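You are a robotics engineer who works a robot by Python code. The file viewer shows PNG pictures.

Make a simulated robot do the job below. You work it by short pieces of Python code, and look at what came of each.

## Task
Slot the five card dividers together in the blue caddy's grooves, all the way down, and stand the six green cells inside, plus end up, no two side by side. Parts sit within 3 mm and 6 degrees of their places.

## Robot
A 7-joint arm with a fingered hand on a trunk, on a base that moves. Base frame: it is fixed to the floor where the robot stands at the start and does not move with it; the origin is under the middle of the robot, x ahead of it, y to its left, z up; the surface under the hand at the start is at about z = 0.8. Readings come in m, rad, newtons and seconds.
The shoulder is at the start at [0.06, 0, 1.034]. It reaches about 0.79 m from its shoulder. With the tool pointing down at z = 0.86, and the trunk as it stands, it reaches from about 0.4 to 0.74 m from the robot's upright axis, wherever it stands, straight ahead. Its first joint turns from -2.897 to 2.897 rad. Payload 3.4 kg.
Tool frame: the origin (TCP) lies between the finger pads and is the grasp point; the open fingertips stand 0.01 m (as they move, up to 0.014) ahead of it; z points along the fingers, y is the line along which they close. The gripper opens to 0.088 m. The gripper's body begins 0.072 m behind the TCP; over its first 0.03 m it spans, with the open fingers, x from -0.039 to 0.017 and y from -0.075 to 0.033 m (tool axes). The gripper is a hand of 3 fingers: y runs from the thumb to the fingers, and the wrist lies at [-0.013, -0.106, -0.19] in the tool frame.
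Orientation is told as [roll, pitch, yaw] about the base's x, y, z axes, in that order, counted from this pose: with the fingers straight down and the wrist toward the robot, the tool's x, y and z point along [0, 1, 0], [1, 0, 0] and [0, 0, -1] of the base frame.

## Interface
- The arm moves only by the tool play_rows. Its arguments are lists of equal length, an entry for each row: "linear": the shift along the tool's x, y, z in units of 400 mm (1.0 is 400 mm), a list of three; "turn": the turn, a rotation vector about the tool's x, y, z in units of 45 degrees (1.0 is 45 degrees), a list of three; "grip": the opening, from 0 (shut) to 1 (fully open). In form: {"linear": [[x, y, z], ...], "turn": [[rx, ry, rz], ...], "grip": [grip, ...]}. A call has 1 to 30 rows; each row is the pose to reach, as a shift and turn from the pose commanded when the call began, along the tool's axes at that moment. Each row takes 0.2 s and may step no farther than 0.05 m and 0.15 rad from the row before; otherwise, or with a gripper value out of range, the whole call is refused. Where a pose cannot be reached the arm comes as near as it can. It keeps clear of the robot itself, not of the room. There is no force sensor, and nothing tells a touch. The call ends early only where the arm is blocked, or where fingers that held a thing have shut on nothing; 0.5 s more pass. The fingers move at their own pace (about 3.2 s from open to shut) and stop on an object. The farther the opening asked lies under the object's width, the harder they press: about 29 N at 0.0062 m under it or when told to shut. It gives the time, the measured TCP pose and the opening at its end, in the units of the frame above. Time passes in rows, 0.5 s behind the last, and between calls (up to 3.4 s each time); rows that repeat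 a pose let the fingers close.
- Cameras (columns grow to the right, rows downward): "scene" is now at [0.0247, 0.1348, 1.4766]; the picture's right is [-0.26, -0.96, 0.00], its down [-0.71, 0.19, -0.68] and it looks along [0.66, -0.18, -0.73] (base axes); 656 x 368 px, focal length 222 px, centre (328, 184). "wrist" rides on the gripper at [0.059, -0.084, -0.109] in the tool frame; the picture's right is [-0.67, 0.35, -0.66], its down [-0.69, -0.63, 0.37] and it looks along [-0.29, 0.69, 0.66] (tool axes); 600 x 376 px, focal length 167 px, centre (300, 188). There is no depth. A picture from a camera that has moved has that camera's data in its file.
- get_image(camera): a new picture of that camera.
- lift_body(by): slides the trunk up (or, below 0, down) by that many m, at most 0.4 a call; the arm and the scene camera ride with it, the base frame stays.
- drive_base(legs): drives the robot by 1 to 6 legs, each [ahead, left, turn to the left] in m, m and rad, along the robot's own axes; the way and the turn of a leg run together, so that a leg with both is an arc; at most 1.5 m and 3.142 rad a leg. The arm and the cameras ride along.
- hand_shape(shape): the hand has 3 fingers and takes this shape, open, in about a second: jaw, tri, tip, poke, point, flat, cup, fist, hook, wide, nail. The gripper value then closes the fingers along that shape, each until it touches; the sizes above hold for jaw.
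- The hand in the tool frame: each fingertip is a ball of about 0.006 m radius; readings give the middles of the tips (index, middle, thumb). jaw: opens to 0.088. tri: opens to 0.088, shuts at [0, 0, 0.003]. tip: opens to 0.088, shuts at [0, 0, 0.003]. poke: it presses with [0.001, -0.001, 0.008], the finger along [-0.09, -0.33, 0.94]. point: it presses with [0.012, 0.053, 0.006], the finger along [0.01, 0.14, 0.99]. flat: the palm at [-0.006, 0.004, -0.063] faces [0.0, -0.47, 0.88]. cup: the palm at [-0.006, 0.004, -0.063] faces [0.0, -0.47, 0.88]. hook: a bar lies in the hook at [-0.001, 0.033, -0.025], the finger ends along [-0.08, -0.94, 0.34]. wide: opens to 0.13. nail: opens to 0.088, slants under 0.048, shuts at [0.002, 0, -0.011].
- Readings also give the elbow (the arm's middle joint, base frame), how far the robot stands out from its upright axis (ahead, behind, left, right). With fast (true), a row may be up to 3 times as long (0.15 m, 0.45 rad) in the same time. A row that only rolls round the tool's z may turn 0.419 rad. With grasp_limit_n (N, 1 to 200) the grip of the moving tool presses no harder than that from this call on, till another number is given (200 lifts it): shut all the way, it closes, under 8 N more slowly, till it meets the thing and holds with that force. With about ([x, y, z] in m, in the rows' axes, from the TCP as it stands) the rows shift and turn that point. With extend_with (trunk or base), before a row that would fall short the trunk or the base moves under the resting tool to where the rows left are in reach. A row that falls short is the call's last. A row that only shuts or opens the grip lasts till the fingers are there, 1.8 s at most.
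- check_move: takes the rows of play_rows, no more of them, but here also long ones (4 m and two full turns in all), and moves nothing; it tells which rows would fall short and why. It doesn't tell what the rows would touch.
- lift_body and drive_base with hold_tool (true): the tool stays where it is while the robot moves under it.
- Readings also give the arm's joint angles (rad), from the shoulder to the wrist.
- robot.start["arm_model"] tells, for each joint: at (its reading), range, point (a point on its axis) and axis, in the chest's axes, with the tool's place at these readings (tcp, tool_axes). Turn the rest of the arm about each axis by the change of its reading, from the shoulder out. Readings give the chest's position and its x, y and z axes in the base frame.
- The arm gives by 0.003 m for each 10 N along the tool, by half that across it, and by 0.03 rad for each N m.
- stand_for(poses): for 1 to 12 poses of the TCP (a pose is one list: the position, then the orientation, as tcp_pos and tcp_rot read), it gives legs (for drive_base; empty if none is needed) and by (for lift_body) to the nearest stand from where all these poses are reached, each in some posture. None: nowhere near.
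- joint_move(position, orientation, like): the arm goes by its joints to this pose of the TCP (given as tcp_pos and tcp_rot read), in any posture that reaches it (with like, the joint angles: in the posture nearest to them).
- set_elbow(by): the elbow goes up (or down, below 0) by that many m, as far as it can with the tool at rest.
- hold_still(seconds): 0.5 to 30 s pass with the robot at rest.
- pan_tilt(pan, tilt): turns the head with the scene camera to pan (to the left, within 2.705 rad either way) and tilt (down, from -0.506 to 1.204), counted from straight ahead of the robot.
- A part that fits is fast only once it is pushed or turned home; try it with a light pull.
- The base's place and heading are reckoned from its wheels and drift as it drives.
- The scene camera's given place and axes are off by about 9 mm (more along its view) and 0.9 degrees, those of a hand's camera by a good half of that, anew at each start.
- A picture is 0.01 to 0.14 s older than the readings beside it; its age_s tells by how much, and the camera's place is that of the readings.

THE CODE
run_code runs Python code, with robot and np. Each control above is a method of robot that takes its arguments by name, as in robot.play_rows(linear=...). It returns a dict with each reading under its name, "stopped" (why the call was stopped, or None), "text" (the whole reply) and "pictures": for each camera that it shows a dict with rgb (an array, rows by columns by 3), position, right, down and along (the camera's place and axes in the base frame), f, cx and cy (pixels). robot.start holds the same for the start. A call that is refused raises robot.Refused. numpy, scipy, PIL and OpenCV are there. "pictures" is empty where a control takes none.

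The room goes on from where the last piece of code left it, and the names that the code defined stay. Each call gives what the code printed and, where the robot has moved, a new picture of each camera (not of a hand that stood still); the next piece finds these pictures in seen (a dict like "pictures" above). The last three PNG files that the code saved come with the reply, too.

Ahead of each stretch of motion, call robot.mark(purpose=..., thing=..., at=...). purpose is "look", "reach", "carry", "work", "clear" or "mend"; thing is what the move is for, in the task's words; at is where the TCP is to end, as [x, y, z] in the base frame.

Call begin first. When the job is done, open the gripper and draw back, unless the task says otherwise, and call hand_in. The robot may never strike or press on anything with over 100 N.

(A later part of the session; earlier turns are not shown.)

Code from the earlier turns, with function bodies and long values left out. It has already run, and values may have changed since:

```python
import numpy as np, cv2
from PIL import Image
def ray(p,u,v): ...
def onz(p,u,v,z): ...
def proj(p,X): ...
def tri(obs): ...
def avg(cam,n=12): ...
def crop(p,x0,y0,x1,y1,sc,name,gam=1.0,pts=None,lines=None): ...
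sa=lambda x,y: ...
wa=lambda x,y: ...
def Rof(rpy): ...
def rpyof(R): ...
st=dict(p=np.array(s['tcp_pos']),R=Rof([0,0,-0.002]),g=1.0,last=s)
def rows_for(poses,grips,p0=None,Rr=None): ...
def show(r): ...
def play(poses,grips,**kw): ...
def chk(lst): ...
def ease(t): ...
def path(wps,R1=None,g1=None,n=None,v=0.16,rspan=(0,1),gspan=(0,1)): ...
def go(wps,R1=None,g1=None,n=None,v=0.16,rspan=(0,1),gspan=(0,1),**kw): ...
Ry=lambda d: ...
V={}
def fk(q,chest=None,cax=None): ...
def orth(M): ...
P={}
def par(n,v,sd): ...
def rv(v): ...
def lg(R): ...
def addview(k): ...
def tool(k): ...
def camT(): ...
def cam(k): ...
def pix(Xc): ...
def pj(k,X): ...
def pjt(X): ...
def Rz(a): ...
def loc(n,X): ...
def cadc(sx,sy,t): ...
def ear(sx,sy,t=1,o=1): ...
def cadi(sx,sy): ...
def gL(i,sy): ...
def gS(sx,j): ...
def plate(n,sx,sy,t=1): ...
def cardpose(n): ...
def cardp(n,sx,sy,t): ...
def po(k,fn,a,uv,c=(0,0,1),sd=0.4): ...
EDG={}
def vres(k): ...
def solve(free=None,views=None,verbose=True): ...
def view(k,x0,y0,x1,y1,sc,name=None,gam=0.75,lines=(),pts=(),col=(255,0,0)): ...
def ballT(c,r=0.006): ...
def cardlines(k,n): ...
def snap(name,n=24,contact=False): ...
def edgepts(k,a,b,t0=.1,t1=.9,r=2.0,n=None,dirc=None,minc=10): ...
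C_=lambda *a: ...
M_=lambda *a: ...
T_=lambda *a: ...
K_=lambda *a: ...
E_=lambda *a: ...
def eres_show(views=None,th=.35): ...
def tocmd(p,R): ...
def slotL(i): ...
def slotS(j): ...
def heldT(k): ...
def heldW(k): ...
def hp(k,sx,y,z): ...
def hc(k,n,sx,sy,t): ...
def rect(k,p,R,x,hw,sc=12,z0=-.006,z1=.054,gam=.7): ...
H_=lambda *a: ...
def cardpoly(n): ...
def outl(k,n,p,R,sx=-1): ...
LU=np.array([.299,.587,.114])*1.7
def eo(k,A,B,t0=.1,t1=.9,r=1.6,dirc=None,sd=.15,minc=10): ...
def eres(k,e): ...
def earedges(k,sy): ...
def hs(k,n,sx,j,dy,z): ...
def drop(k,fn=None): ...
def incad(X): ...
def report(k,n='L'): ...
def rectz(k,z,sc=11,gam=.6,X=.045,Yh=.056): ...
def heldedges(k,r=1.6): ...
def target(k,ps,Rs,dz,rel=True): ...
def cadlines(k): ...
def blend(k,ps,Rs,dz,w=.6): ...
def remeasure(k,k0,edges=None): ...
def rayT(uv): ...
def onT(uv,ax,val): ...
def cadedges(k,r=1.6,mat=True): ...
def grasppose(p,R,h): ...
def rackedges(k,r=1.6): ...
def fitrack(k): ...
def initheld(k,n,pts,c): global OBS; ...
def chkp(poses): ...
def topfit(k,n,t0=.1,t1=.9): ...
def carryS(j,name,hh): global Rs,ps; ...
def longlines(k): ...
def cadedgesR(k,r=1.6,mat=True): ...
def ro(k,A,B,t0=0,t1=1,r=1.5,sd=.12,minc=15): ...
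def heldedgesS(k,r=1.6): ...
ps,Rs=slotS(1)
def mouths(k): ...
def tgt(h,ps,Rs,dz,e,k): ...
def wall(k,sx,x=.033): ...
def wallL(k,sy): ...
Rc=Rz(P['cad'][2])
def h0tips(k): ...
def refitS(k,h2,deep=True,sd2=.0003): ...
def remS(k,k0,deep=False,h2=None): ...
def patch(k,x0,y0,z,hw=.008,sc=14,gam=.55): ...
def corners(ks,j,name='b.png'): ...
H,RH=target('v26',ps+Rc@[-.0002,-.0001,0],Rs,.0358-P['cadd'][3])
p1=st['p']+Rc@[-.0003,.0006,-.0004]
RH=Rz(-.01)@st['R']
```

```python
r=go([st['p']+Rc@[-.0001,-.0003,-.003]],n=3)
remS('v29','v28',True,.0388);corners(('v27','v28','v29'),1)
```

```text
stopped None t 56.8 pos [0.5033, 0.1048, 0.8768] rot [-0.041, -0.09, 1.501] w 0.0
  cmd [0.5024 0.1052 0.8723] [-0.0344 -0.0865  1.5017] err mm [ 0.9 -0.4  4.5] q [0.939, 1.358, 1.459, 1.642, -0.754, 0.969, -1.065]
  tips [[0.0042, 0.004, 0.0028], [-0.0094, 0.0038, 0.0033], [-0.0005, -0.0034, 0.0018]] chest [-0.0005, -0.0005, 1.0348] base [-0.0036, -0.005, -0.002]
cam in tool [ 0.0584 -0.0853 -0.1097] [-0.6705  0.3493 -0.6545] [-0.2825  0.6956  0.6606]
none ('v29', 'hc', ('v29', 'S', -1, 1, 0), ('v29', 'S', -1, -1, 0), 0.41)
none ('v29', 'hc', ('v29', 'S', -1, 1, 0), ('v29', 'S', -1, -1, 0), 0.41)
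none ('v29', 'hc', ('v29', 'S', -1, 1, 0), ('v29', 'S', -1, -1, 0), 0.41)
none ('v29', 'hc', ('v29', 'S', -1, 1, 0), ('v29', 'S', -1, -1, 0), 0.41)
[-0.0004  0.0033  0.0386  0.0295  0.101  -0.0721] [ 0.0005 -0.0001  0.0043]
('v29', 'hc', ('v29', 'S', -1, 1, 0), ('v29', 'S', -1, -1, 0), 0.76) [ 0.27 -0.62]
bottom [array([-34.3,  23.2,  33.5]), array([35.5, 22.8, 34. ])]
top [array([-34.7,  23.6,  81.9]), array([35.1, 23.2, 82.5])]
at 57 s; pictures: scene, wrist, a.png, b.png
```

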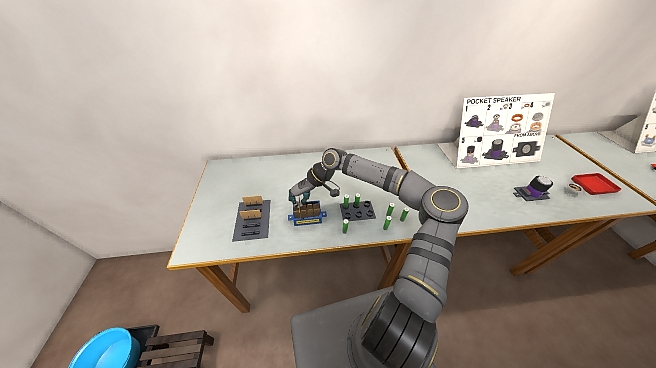

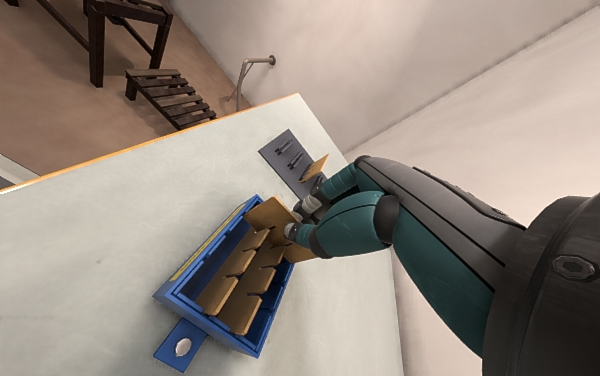

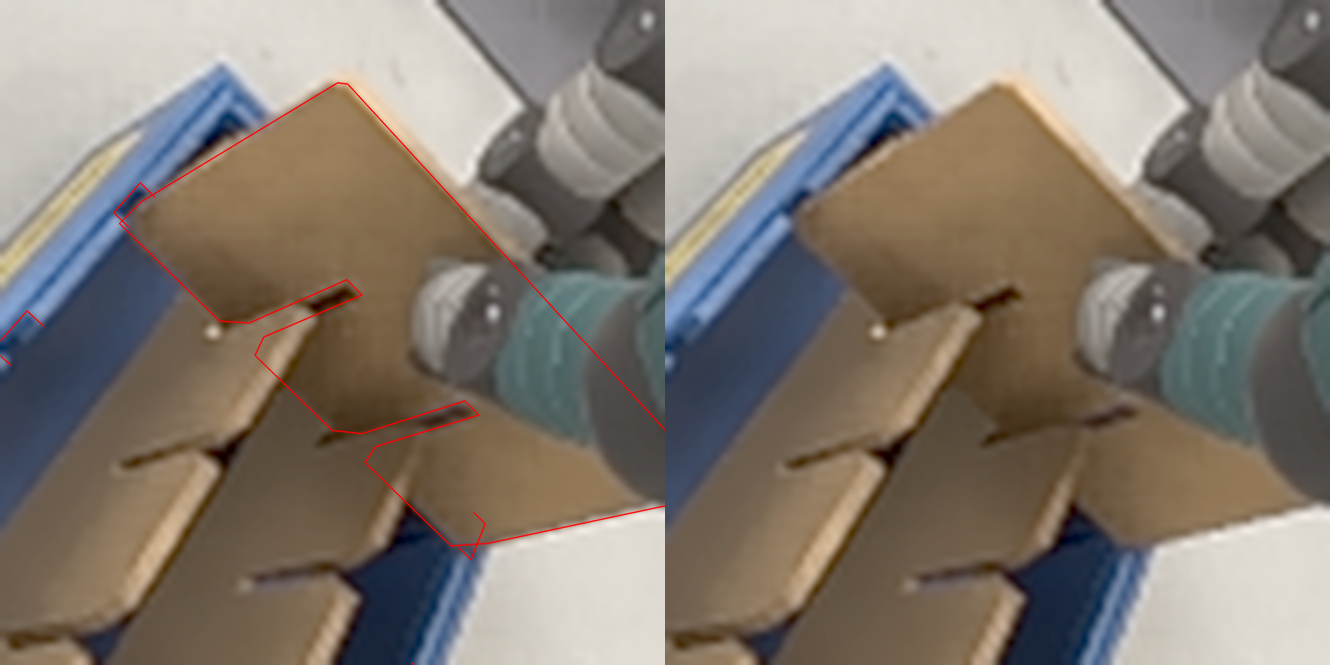

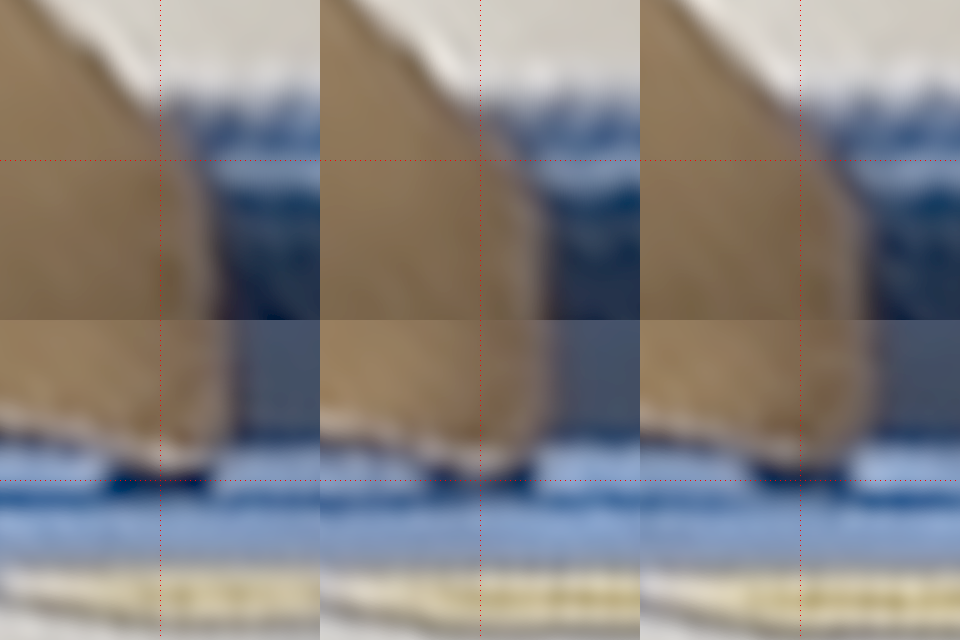

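```python
def bp(k,uv,z):
    o,C=cam(k);f,cx,cy,k1=P['K'];n=(np.array(uv)-[cx,cy])/f;n=n/(1+k1*(n**2).sum(-1,keepdims=True));d=np.c_[n,np.ones(len(n))]@C.T
    return o+d*((P['zt'][0]+z-o[2])/d[:,2])[:,None]
def app(k,j):
    out=[]
    for a,b in((.06,.2),(.78,.93)):
        A,B=pj(k,[hc(k,'S',-1,1,0),hc(k,'S',-1,-1,0)]);pts=edgepts(k,A,B,a,b,1.8,n=14,dirc=LU,minc=6)
        q=incad(bp(k,pts,.0381));out.append(round(np.median(q[:,1])*1000,2))
    print(k,'apparent y near/far',out,'tool z',round(incad(tool(k)[0])[2]*1000,2),'tool y',round(incad(tool(k)[0])[1]*1000,2))
for k in range(20,30):app('v%d'%k,1)
robot.mark(purpose='mend',thing='near short card divider',at=(st['p']+[0,0,.008]).tolist())
r=go([np.r_[st['p'][:2],.8800]],n=4)
remS('v30','v27',True,.0387);corners(('v27','v29','v30'),1);app('v30',1)
```

```text
v20 apparent y near/far [np.float64(19.44), np.float64(19.94)] tool z 77.06 tool y 21.61
v21 apparent y near/far [np.float64(21.73), np.float64(20.99)] tool z 80.44 tool y 23.11
v22 apparent y near/far [np.float64(20.58), np.float64(18.93)] tool z 75.91 tool y 24.19
v23 apparent y near/far [np.float64(20.6), np.float64(18.85)] tool z 75.92 tool y 23.71
v24 apparent y near/far [np.float64(20.42), np.float64(19.6)] tool z 76.92 tool y 23.89
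v25 apparent y near/far [np.float64(20.39), np.float64(19.99)] tool z 76.92 tool y 22.67
v26 apparent y near/far [np.float64(19.3), np.float64(20.42)] tool z 78.85 tool y 21.9
v27 apparent y near/far [np.float64(19.33), np.float64(20.12)] tool z 77.68 tool y 22.81
v28 apparent y near/far [np.float64(19.23), np.float64(19.67)] tool z 76.12 tool y 23.89
v29 apparent y near/far [np.float64(19.1), np.float64(19.55)] tool z 75.31 tool y 23.46
stopped None t 58.0 pos [0.5023, 0.1061, 0.8782] rot [-0.037, -0.087, 1.506] w 0.0
  cmd [0.5024 0.1052 0.88  ] [-0.0344 -0.0865  1.5017] err mm [-0.1  0.9 -1.8] q [0.937, 1.351, 1.463, 1.639, -0.75, 0.974, -1.063]
  tips [[0.0042, 0.004, 0.0028], [-0.0094, 0.0038, 0.0033], [-0.001, -0.0052, 0.0015]] chest [0.0019, -0.0001, 1.035] base [-0.0036, -0.005, -0.002]
cam in tool [ 0.0582 -0.0854 -0.1097] [-0.6718  0.3467 -0.6546] [-0.2859  0.6939  0.6609]
none ('v30', 'hc', ('v30', 'S', -1, 1, 0), ('v30', 'S', -1, -1, 0), 0.41)
none ('v30', 'hc', ('v30', 'S', -1, 1, 0), ('v30', 'S', -1, -1, 0), 0.41)
none ('v30', 'hc', ('v30', 'S', -1, 1, 0), ('v30', 'S', -1, -1, 0), 0.41)
none ('v30', 'hc', ('v30', 'S', -1, 1, 0), ('v30', 'S', -1, -1, 0), 0.41)
[-0.0012  0.0031  0.0385  0.0339  0.0941 -0.0492] [ 0.0006  0.     -0.002 ]
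('v30', 'hc', ('v30', 'S', -1, 1, 0), ('v30', 'S', -1, -1, 0), 0.76) [-0.49  0.09]
bottom [array([-34.6,  22. ,  35.1]), array([35.2, 23.2, 35.1])]
top [array([-34.6,  22.2,  83.6]), array([35.2, 23.5, 83.6])]
v30 apparent y near/far [np.float64(19.05), np.float64(20.16)] tool z 76.71 tool y 23.62
at 58 s; pictures: scene, wrist, a.png, b.png
```

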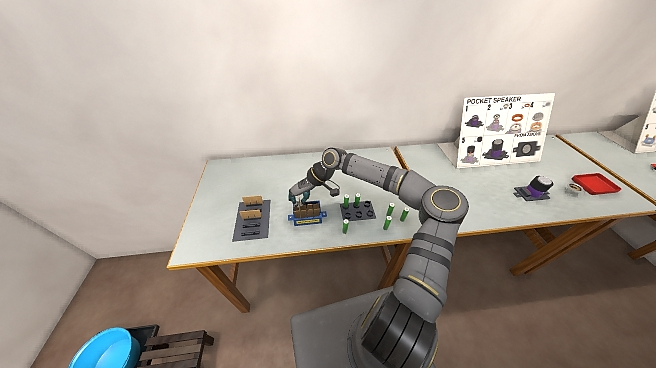

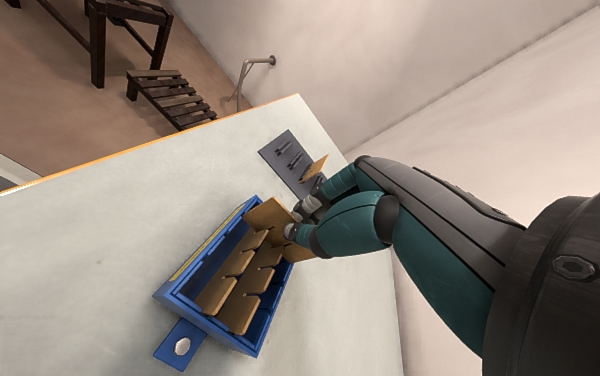

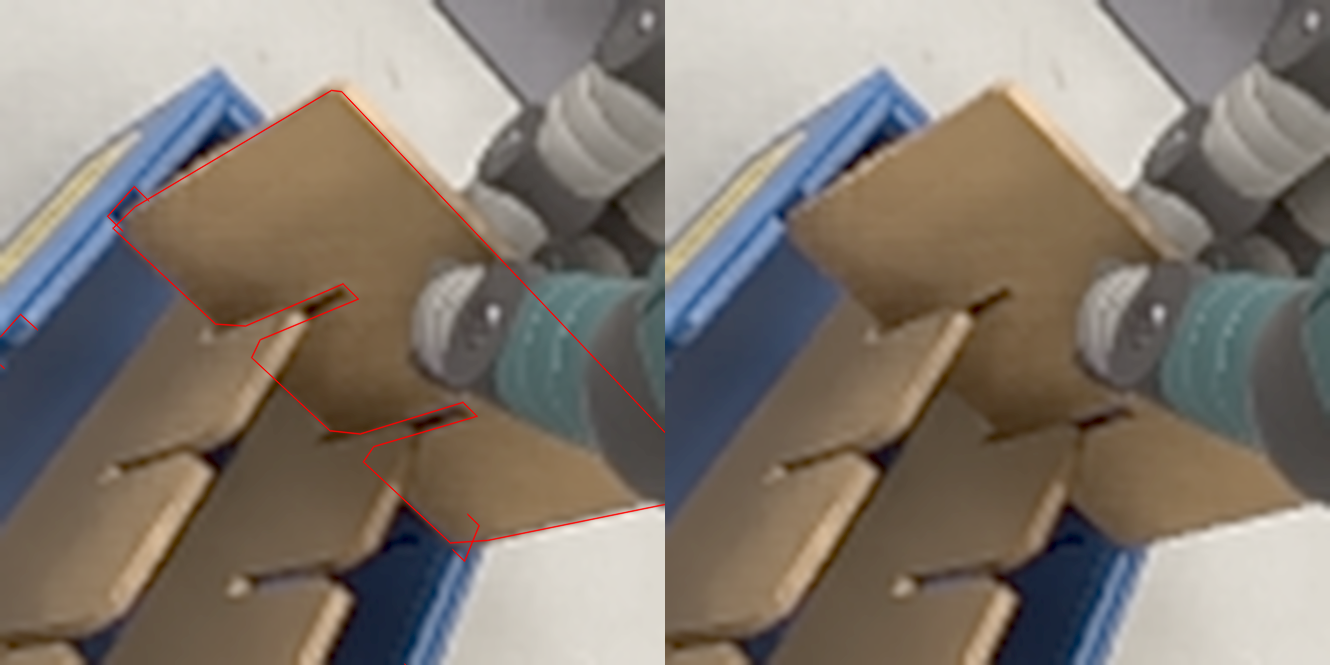

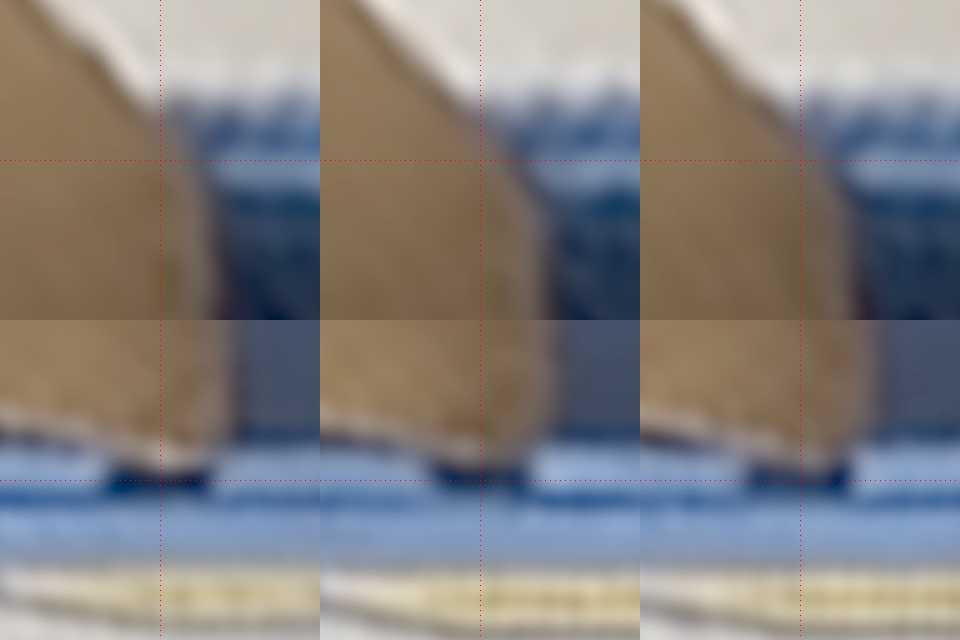

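```python
r=go([st['p']+Rc@[-.0002,.0003,.0002]],rv(Rc@[.006,0,0])@Rz(-.015)@st['R'],n=2)
remS('v31','v30',True,.0386);corners(('v25','v30','v31'),1);app('v31',1)
```

```text
stopped None t 58.8 pos [0.5023, 0.1063, 0.8785] rot [-0.037, -0.088, 1.492] w 0.0
  cmd [0.5023 0.1056 0.8802] [-0.0347 -0.0925  1.4867] err mm [ 0.   0.7 -1.7] q [0.941, 1.346, 1.461, 1.648, -0.75, 0.963, -1.051]
  tips [[0.0042, 0.004, 0.0028], [-0.0094, 0.0038, 0.0033], [-0.001, -0.0052, 0.0015]] chest [0.0019, -0.0001, 1.0351] base [-0.0036, -0.005, -0.002]
cam in tool [ 0.0574 -0.085  -0.1093] [-0.6693  0.3498 -0.6556] [-0.2856  0.6934  0.6616]
none ('v31', 'hc', ('v31', 'S', -1, 1, 0), ('v31', 'S', -1, -1, 0), 0.41)
none ('v31', 'hc', ('v31', 'S', -1, 1, 0), ('v31', 'S', -1, -1, 0), 0.41)
none ('v31', 'hc', ('v31', 'S', -1, 1, 0), ('v31', 'S', -1, -1, 0), 0.41)
none ('v31', 'hc', ('v31', 'S', -1, 1, 0), ('v31', 'S', -1, -1, 0), 0.41)
[-0.0013  0.0031  0.0384  0.0412  0.0945 -0.0433] [ 0.0008 -0.0001 -0.0018]
bottom [array([-34.9,  22.1,  35.8]), array([35. , 23.1, 35.4])]
top [array([-34.6,  22.4,  84.3]), array([35.2, 23.4, 83.9])]
v31 apparent y near/far [np.float64(19.64), np.float64(20.31)] tool z 77.12 tool y 23.81
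at 59 s; pictures: scene, wrist, a.png, b.png
```

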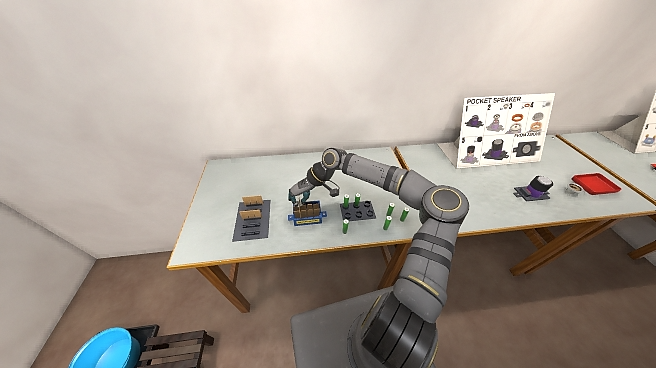

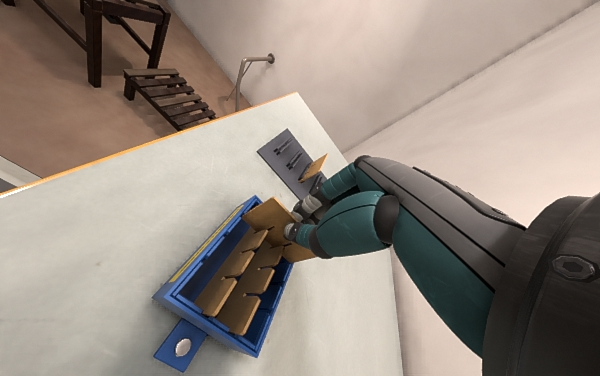

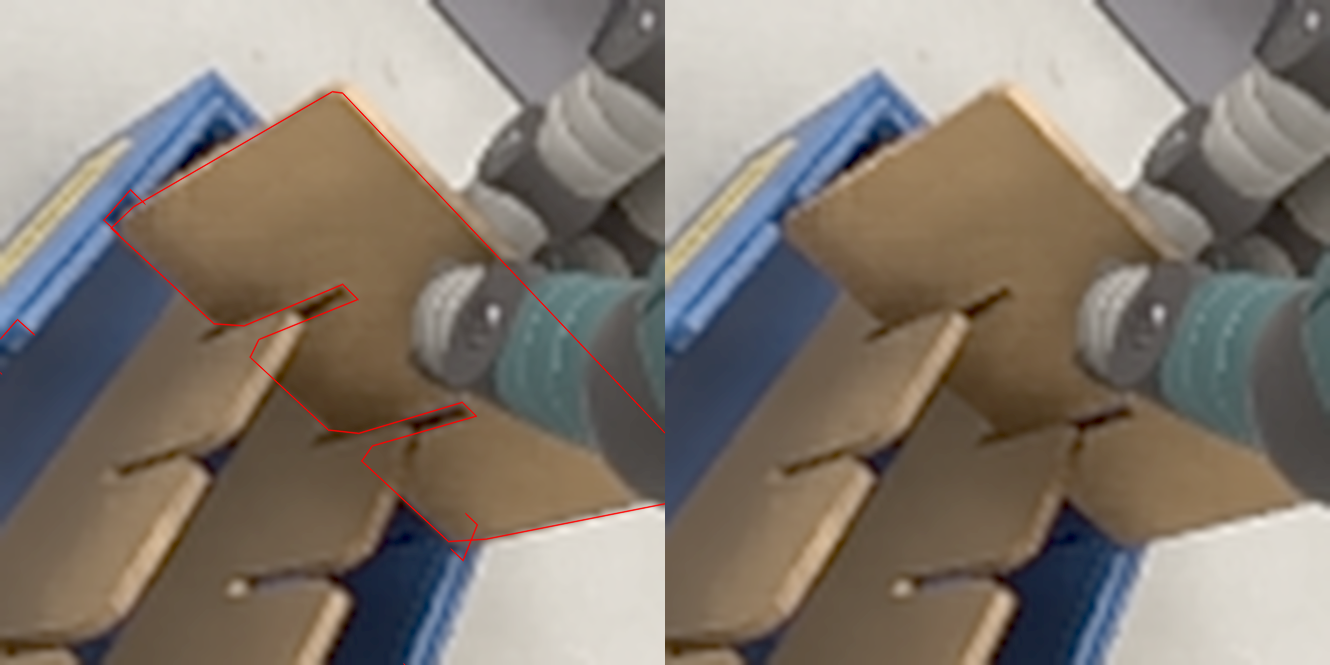

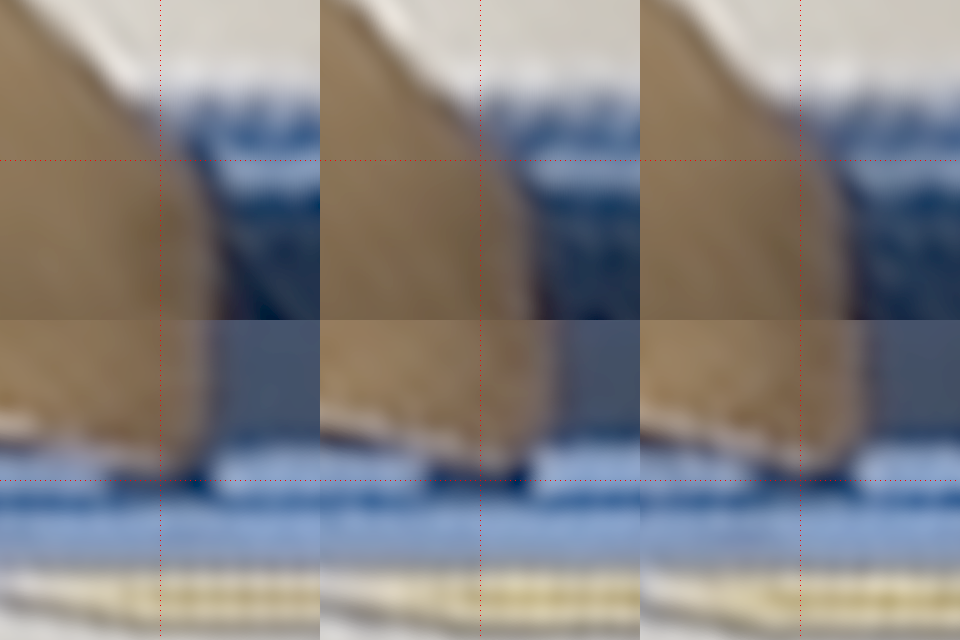

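```python
def wiggle(p0,R1,depth,n=16,at=.035,ay=.02,tail=()):
    poses=[]
    for i in range(1,n+1):
        ph=np.pi/2*i
        poses.append((p0-[0,0,depth*i/n],rv(Rc@[at*np.sin(ph),0,0])@Rz(ay*np.sin(ph/2))@R1))
    poses+=[(p0-[0,0,depth+z],R1) for z in tail]
    return play(poses,[0]*len(poses))
robot.mark(purpose='work',thing='near short card divider',at=(st['p']-[0,0,.016]).tolist())
r=wiggle(st['p']+Rc@[0,.0001,-.0003],rv(Rc@[.004,0,0])@Rz(-.008)@st['R'],.0022,16)
remS('v32','v31',True,.0385);corners(('v29','v31','v32'),1);app('v32',1)
```

```text
stopped None t 62.9 pos [0.5037, 0.107, 0.8764] rot [-0.038, -0.094, 1.483] w 0.0
  cmd [0.5023 0.1057 0.8777] [-0.0349 -0.0965  1.4788] err mm [ 1.4  1.3 -1.3] q [0.946, 1.358, 1.463, 1.658, -0.766, 0.951, -1.037]
  tips [[0.0042, 0.004, 0.0028], [-0.0088, 0.0052, 0.0026], [-0.001, -0.0052, 0.0015]] chest [0.0018, -0.0002, 1.035] base [-0.0036, -0.005, -0.002]
cam in tool [ 0.0606 -0.0854 -0.1096] [-0.6682  0.3489 -0.6572] [-0.2866  0.6945  0.66  ]
none ('v32', 'hc', ('v32', 'S', -1, 1, 0), ('v32', 'S', -1, -1, 0), 0.41)
none ('v32', 'hc', ('v32', 'S', -1, 1, 0), ('v32', 'S', -1, -1, 0), 0.41)
none ('v32', 'hc', ('v32', 'S', -1, 1, 0), ('v32', 'S', -1, -1, 0), 0.41)
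none ('v32', 'hc', ('v32', 'S', -1, 1, 0), ('v32', 'S', -1, -1, 0), 0.41)
[-0.0013  0.0031  0.0384  0.0517  0.132  -0.0269] [ 0.0007  0.0006 -0.0014]
bottom [array([-35.3,  21.6,  34. ]), array([34.5, 22.8, 33.1])]
top [array([-34.7,  23.5,  82.4]), array([35.1, 24.7, 81.5])]
v32 apparent y near/far [np.float64(18.06), np.float64(18.73)] tool z 75.04 tool y 24.6
at 63 s; pictures: scene, wrist, a.png, b.png
```

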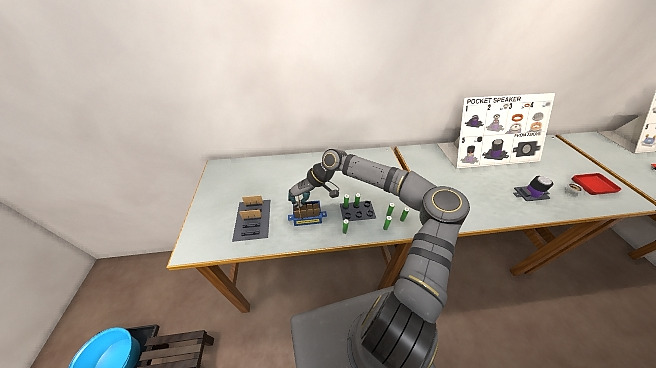

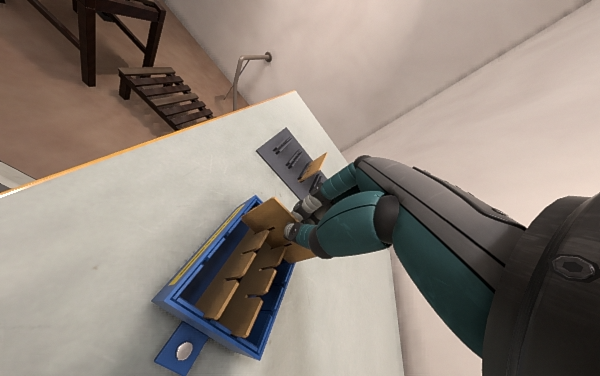

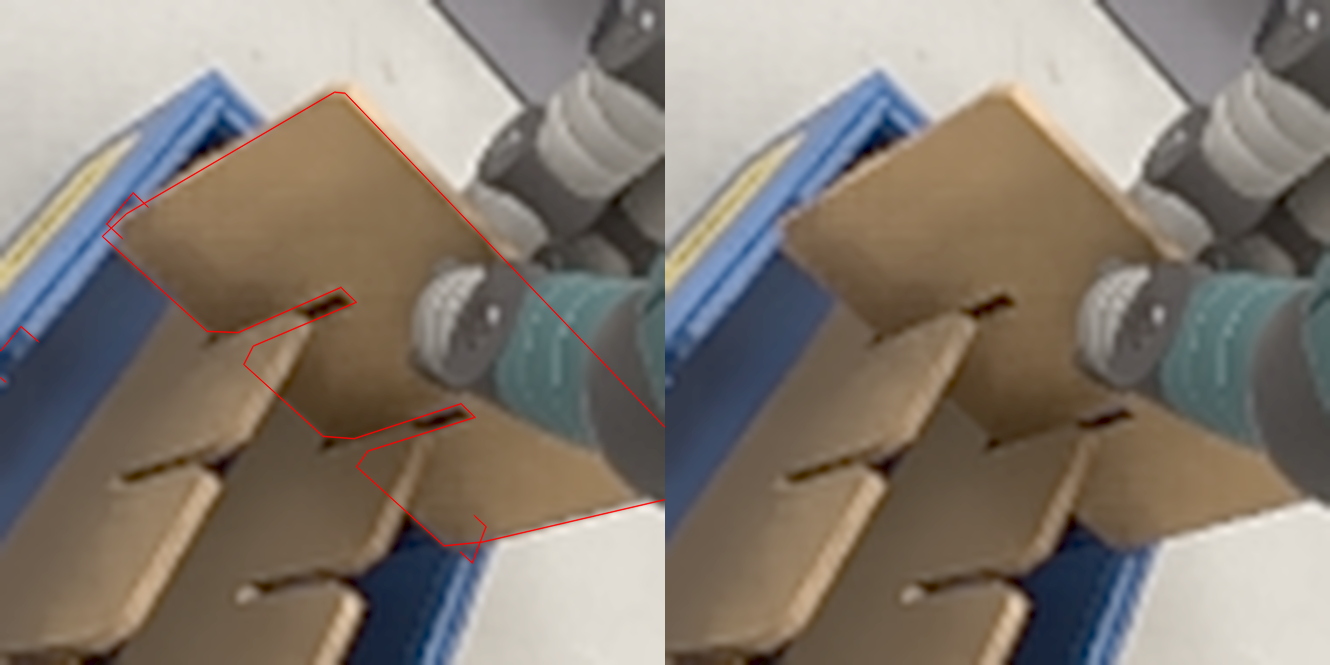

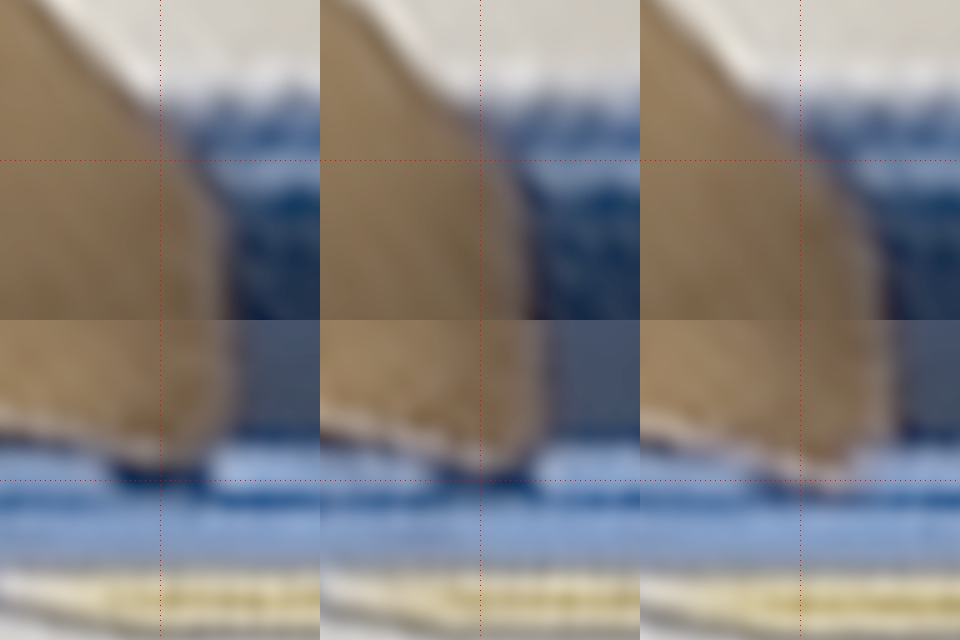

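```python
r=go([st['p']+Rc@[-.0002,-.0011,-.005]],rv(Rc@[.008,.008,0])@st['R'],n=4)
remS('v33','v31',True,.0385);corners(('v31','v32','v33'),1);app('v33',1)
```

```text
stopped None t 64.0 pos [0.502, 0.1053, 0.8712] rot [-0.032, -0.102, 1.481] w 0.0
  cmd [0.5019 0.1046 0.8727] [-0.0272 -0.1048  1.478 ] err mm [ 0.1  0.7 -1.5] q [0.948, 1.372, 1.456, 1.656, -0.764, 0.946, -1.045]
  tips [[0.0042, 0.004, 0.0028], [-0.0088, 0.0052, 0.0026], [-0.001, -0.0052, 0.0015]] chest [0.0019, -0.0001, 1.0349] base [-0.0036, -0.005, -0.002]
cam in tool [ 0.0564 -0.0845 -0.1099] [-0.6714  0.3474 -0.6547] [-0.2853  0.6941  0.6609]
none ('v33', 'cadc', (-1, -1, 0), (1, -1, 0), 0.03)
none ('v33', 'cadc', (-1, -1, 0), (1, -1, 0), 0.7)
none ('v33', 'ear', (-1, -1, 0), (1, -1, 0), 0.1)
none ('v33', 'hc', ('v33', 'S', -1, 1, 0), ('v33', 'S', -1, -1, 0), 0.05)
none ('v33', 'hc', ('v33', 'S', -1, 1, 0), ('v33', 'S', -1, -1, 0), 0.41)
none ('v33', 'hc', ('v33', 'S', -1, 1, 0), ('v33', 'S', -1, -1, 0), 0.76)
none ('v33', 'hs', ('v33', 'S', 0, -0.5, 0, 0.008), ('v33', 'S', 0, -0.5, 0, 0.021), 'r', 0)
none ('v33', 'cadc', (-1, -1, 0), (1, -1, 0), 0.03)
none ('v33', 'cadc', (-1, -1, 0), (1, -1, 0), 0.7)
none ('v33', 'ear', (-1, -1, 0), (1, -1, 0), 0.1)
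none ('v33', 'hc', ('v33', 'S', -1, 1, 0), ('v33', 'S', -1, -1, 0), 0.41)
none ('v33', 'hc', ('v33', 'S', -1, 1, 0), ('v33', 'S', -1, -1, 0), 0.76)
none ('v33', 'hs', ('v33', 'S', 0, -0.5, 0, 0.008), ('v33', 'S', 0, -0.5, 0, 0.021), 'r', 0)
none ('v33', 'cadc', (-1, -1, 0), (1, -1, 0), 0.03)
none ('v33', 'cadc', (-1, -1, 0), (1, -1, 0), 0.7)
none ('v33', 'ear', (-1, -1, 0), (1, -1, 0), 0.1)
none ('v33', 'hc', ('v33', 'S', -1, 1, 0), ('v33', 'S', -1, -1, 0), 0.41)
none ('v33', 'hc', ('v33', 'S', -1, 1, 0), ('v33', 'S', -1, -1, 0), 0.76)
none ('v33', 'hs', ('v33', 'S', 0, -0.5, 0, 0.008), ('v33', 'S', 0, -0.5, 0, 0.021), 'r', 0)
none ('v33', 'cadc', (-1, -1, 0), (1, -1, 0), 0.03)
none ('v33', 'cadc', (-1, -1, 0), (1, -1, 0), 0.7)
none ('v33', 'ear', (-1, -1, 0), (1, -1, 0), 0.1)
none ('v33', 'hc', ('v33', 'S', -1, 1, 0), ('v33', 'S', -1, -1, 0), 0.41)
none ('v33', 'hc', ('v33', 'S', -1, 1, 0), ('v33', 'S', -1, -1, 0), 0.76)
none ('v33', 'hs', ('v33', 'S', 0, -0.5, 0, 0.008), ('v33', 'S', 0, -0.5, 0, 0.021), 'r', 0)
[-0.0015  0.0031  0.0385  0.0488  0.1509 -0.0368] [ 0.0001 -0.0004 -0.0007]
('v33', 'cadc', (-1, 1, 0), (-1, 1, 1), 0.3) [0.4  0.39]
('v33', 'plate', ('mat', -1, -1, 0), ('mat', 1, -1, 0), 0.03) [0.4  0.41]
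bottom [array([-36.3,  19.3,  29.7]), array([33.5, 19.7, 28.3])]
top [array([-35.3,  21.5,  78.2]), array([34.5, 21.9, 76.7])]
v33 apparent y near/far [np.float64(13.1), np.float64(11.59)] tool z 70.7 tool y 22.44
at 64 s; pictures: scene, wrist, a.png, b.png
```

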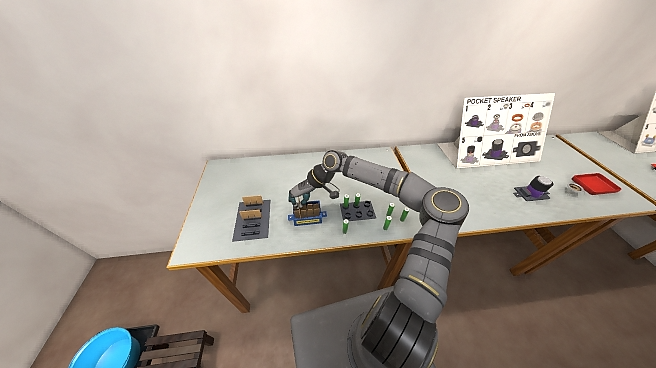

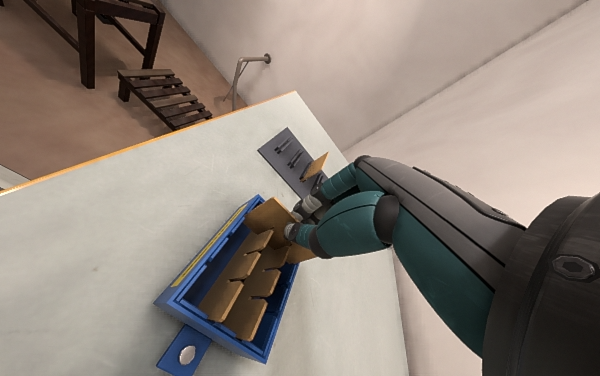

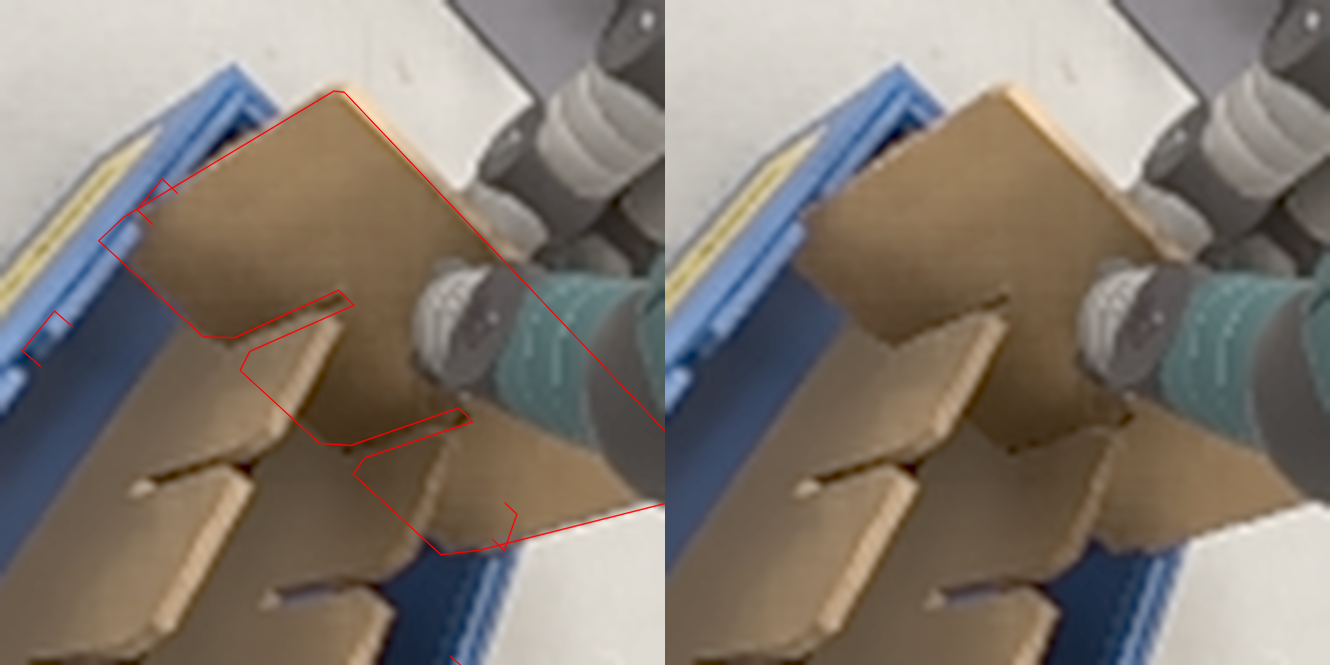

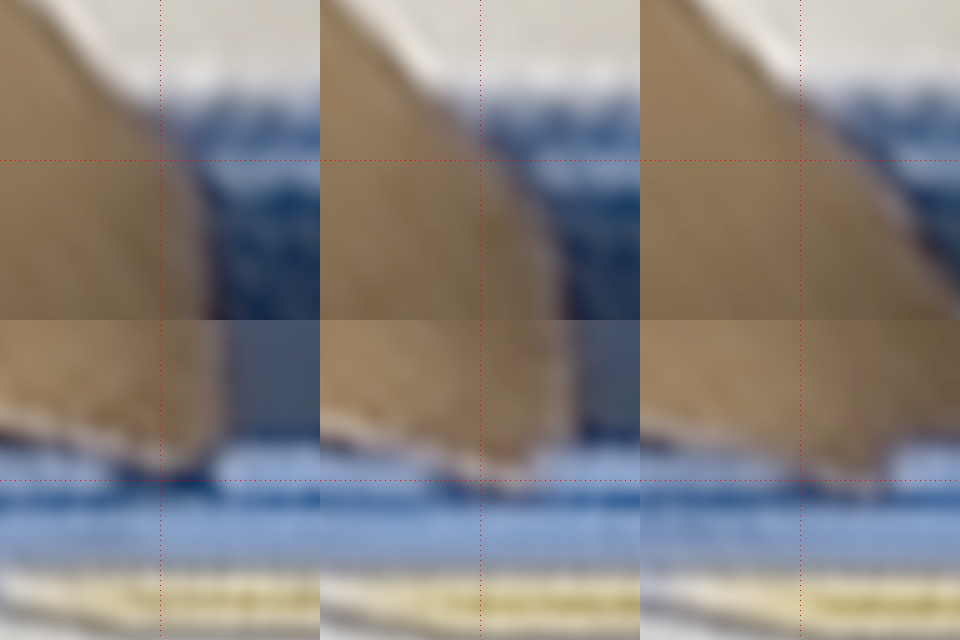

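```python
k='v33'
for r_ in(5,3,1.4):cadedgesR(k,r_);solve(['V'+k],[k],False)
for r_ in(2,1.4):
    heldedgesS(k,r_)
    for key in list(EDG):
        if key[0]==k and (key[1]=='hs' or key[-1] in(.41,.76)):EDG.pop(key)
    solve(['h'+k],[k],False)
print(P['h'+k],tool(k)[0]-V[k]['cp'],incad(tool(k)[0]));eres_show([k,'v32'],.35);report(k,'S')
view(k,140,140,340,376,5,'a.png',lines=cadlines(k)+mouths(k)+[outl(k,'S',*heldW(k))]);
```

```text
none ('v33', 'hc', ('v33', 'S', -1, 1, 0), ('v33', 'S', -1, -1, 0), 0.41)
none ('v33', 'hc', ('v33', 'S', -1, 1, 0), ('v33', 'S', -1, -1, 0), 0.76)
none ('v33', 'hs', ('v33', 'S', 0, -0.5, 0, 0.008), ('v33', 'S', 0, -0.5, 0, 0.021), 'r', 0)
none ('v33', 'hc', ('v33', 'S', -1, 1, 0), ('v33', 'S', -1, -1, 0), 0.41)
none ('v33', 'hc', ('v33', 'S', -1, 1, 0), ('v33', 'S', -1, -1, 0), 0.76)
none ('v33', 'hs', ('v33', 'S', 0, -0.5, 0, 0.008), ('v33', 'S', 0, -0.5, 0, 0.021), 'r', 0)
[-0.0013  0.0032  0.0385  0.0398  0.1495 -0.0357] [ 0.0006  0.002  -0.0014] [-0.0037  0.0249  0.07  ]
bottom [array([-35.7,  21.9,  28.7]), array([34.2, 22.4, 28. ])]
top [array([-35.2,  24.1,  77.1]), array([34.6, 24.6, 76.4])]
at 64 s; pictures: a.png
```

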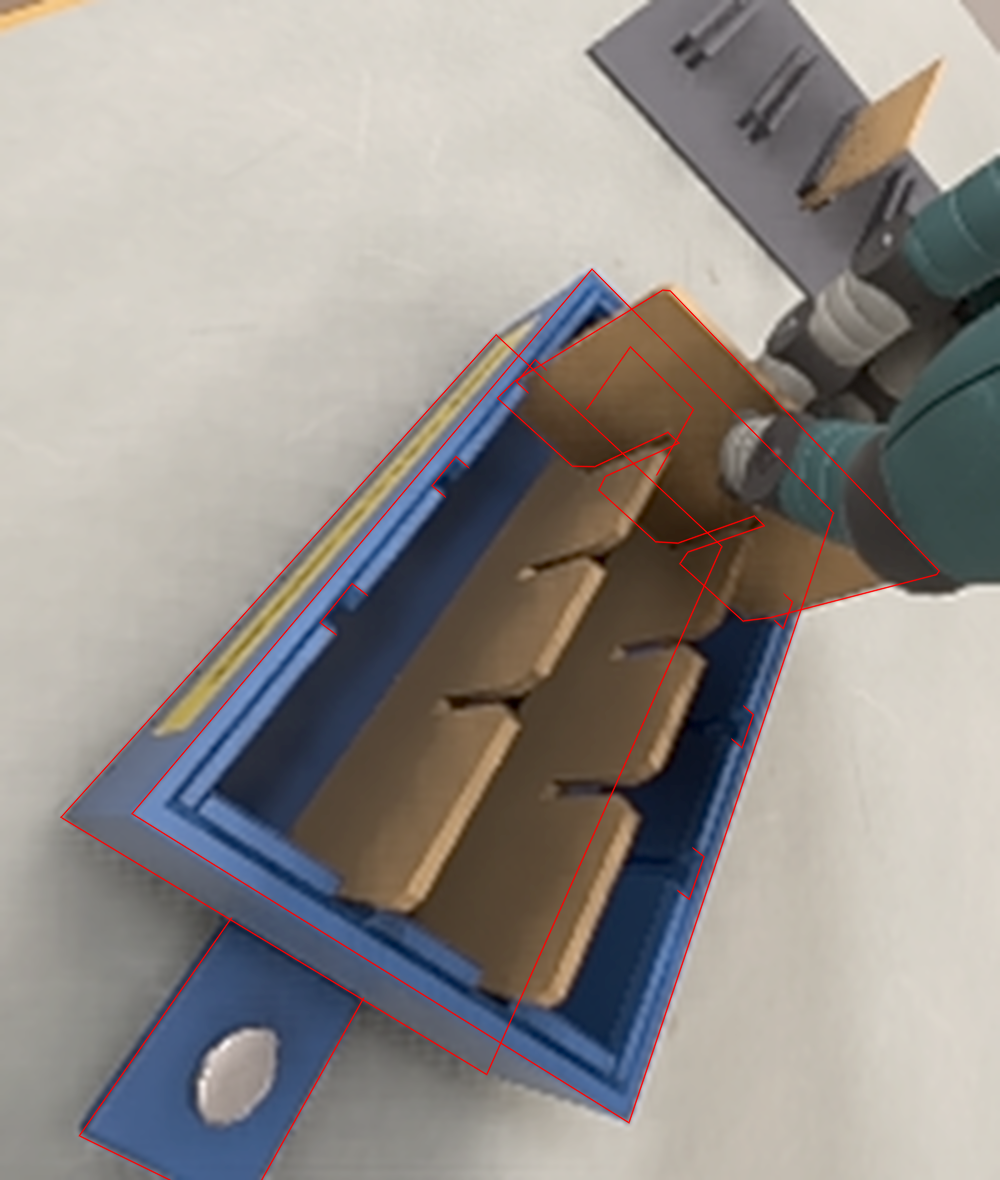

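```python
p1=st['p']+Rc@[.0004,-.0018,-.001]
r=go([p1,p1-[0,0,.0068]],rv(Rc@[.01,0,0])@st['R'],n=6,rspan=(0,.4))
def fitR(k):
    for r_ in(5,3,1.4):cadedgesR(k,r_);solve(['V'+k],[k],False)
    print('tool-cmd',np.round((tool(k)[0]-V[k]['cp'])*1000,1),'in caddy',np.round(incad(tool(k)[0])*1000,1));eres_show([k],.4)
k='v34';snap(k,contact=True);fitR(k)
zb=incad(tool(k)[0])[2]-.0417;print(zb)
view(k,190,170,340,320,7,'a.png',lines=[outl(k,'S',ps+[0,0,zb-.0047],Rs)]);
```

```text
stopped None t 65.5 pos [0.5024, 0.1031, 0.8641] rot [-0.025, -0.113, 1.478] w 0.0
  cmd [0.5021 0.1028 0.8649] [-0.0276 -0.1148  1.478 ] err mm [ 0.3  0.3 -0.8] q [0.953, 1.391, 1.443, 1.651, -0.761, 0.944, -1.066]
  tips [[0.0042, 0.004, 0.0028], [-0.0088, 0.0052, 0.0026], [-0.001, -0.0052, 0.0015]] chest [0.0019, -0.0, 1.0349] base [-0.0036, -0.005, -0.002]
cam in tool [ 0.0578 -0.0847 -0.1085] [-0.6703  0.3487 -0.655 ] [-0.2843  0.6947  0.6608]
tool-cmd [ 0.5  0.9 -1.2] in caddy [-3.2 22.  62.4]
0.02070643866784712
at 66 s; pictures: scene, wrist, a.png
```

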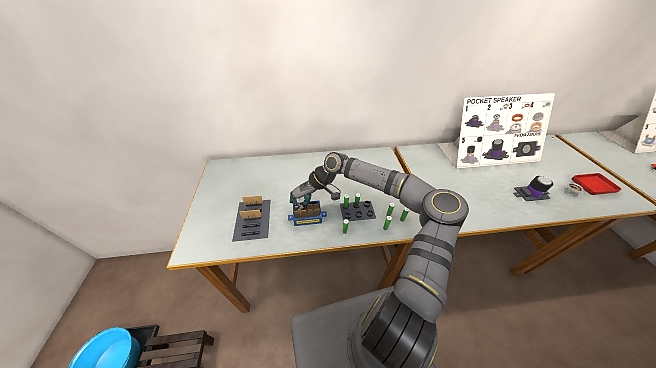

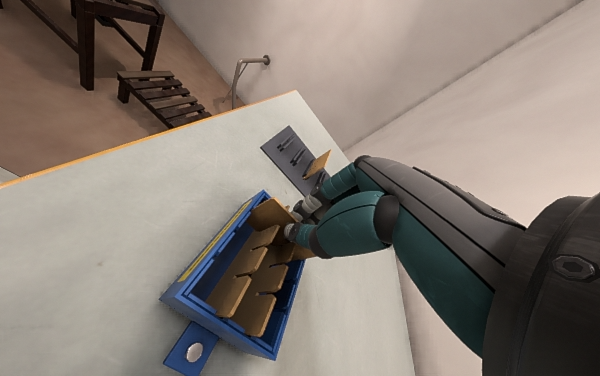

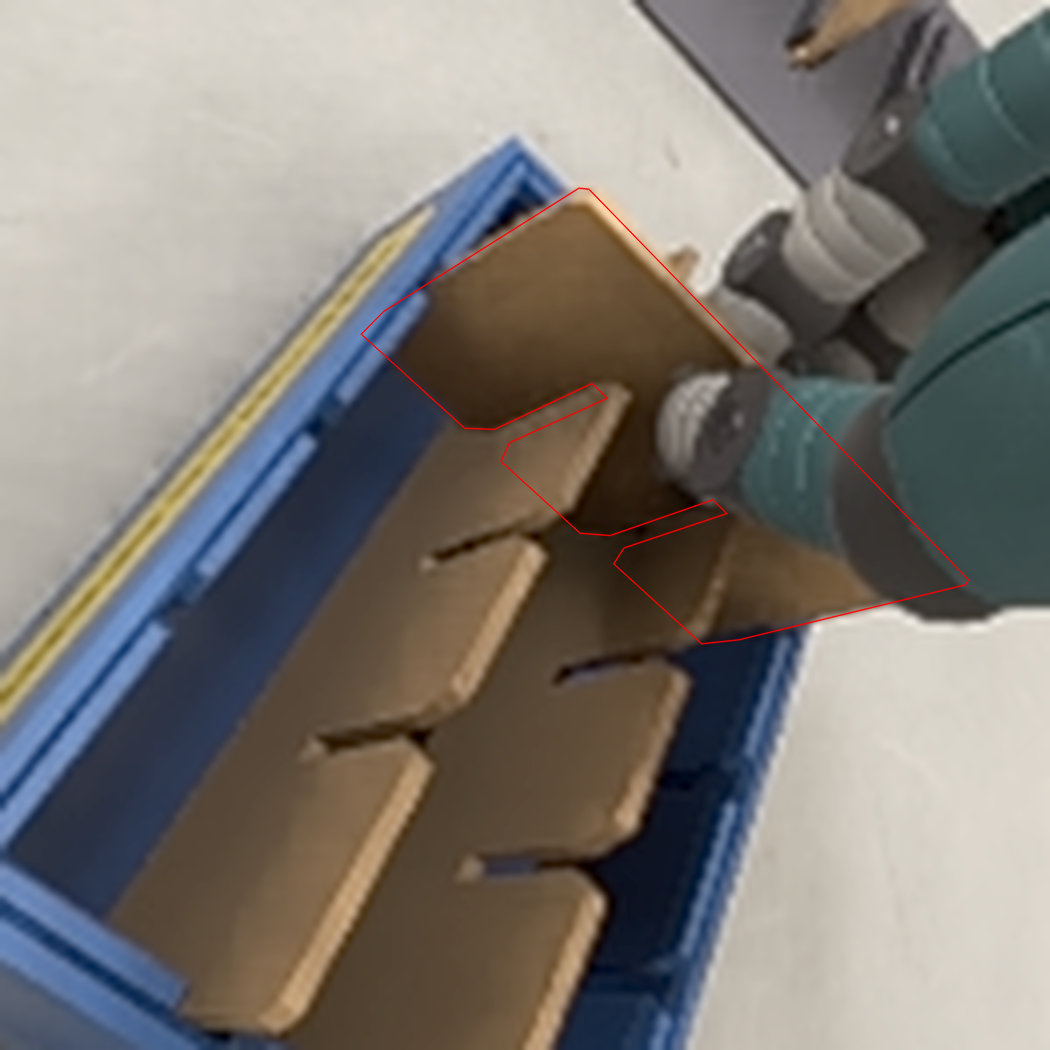

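```python
p0=st['p'].copy()
robot.mark(purpose='clear',thing='near short card divider',at=(p0+[0,0,.02]).tolist())
r=play([(p0,st['R'])],[0.14])
k='v35';snap(k,contact=True);fitR(k)
a=view(k,190,170,340,320,5,lines=[outl(k,'S',ps,Rs)]);b=view(k,190,170,340,320,5)
Image.fromarray(np.hstack([a,b])).save('a.png')
```

```text
stopped None t 67.0 pos [0.5024, 0.1028, 0.8639] rot [-0.025, -0.113, 1.48] w 0.0116
  cmd [0.5021 0.1028 0.8649] [-0.0276 -0.1148  1.478 ] err mm [ 0.3  0.  -1. ] q [0.953, 1.391, 1.443, 1.649, -0.761, 0.944, -1.066]
  tips [[0.0049, 0.0127, 0.0037], [-0.0093, 0.0116, 0.0032], [0.0001, -0.0119, 0.0021]] chest [0.0019, -0.0001, 1.0349] base [-0.0036, -0.005, -0.002]
cam in tool [ 0.058  -0.0846 -0.1087] [-0.6709  0.348  -0.6548] [-0.2854  0.6938  0.6612]
tool-cmd [ 0.4  0.5 -1.5] in caddy [-3.2 21.6 62.1]
('v35', 'cadc', (-1, -1, 0), (1, -1, 0), 0.7) [-0.62 -0.1 ]
at 67 s; pictures: scene, wrist, a.png
```

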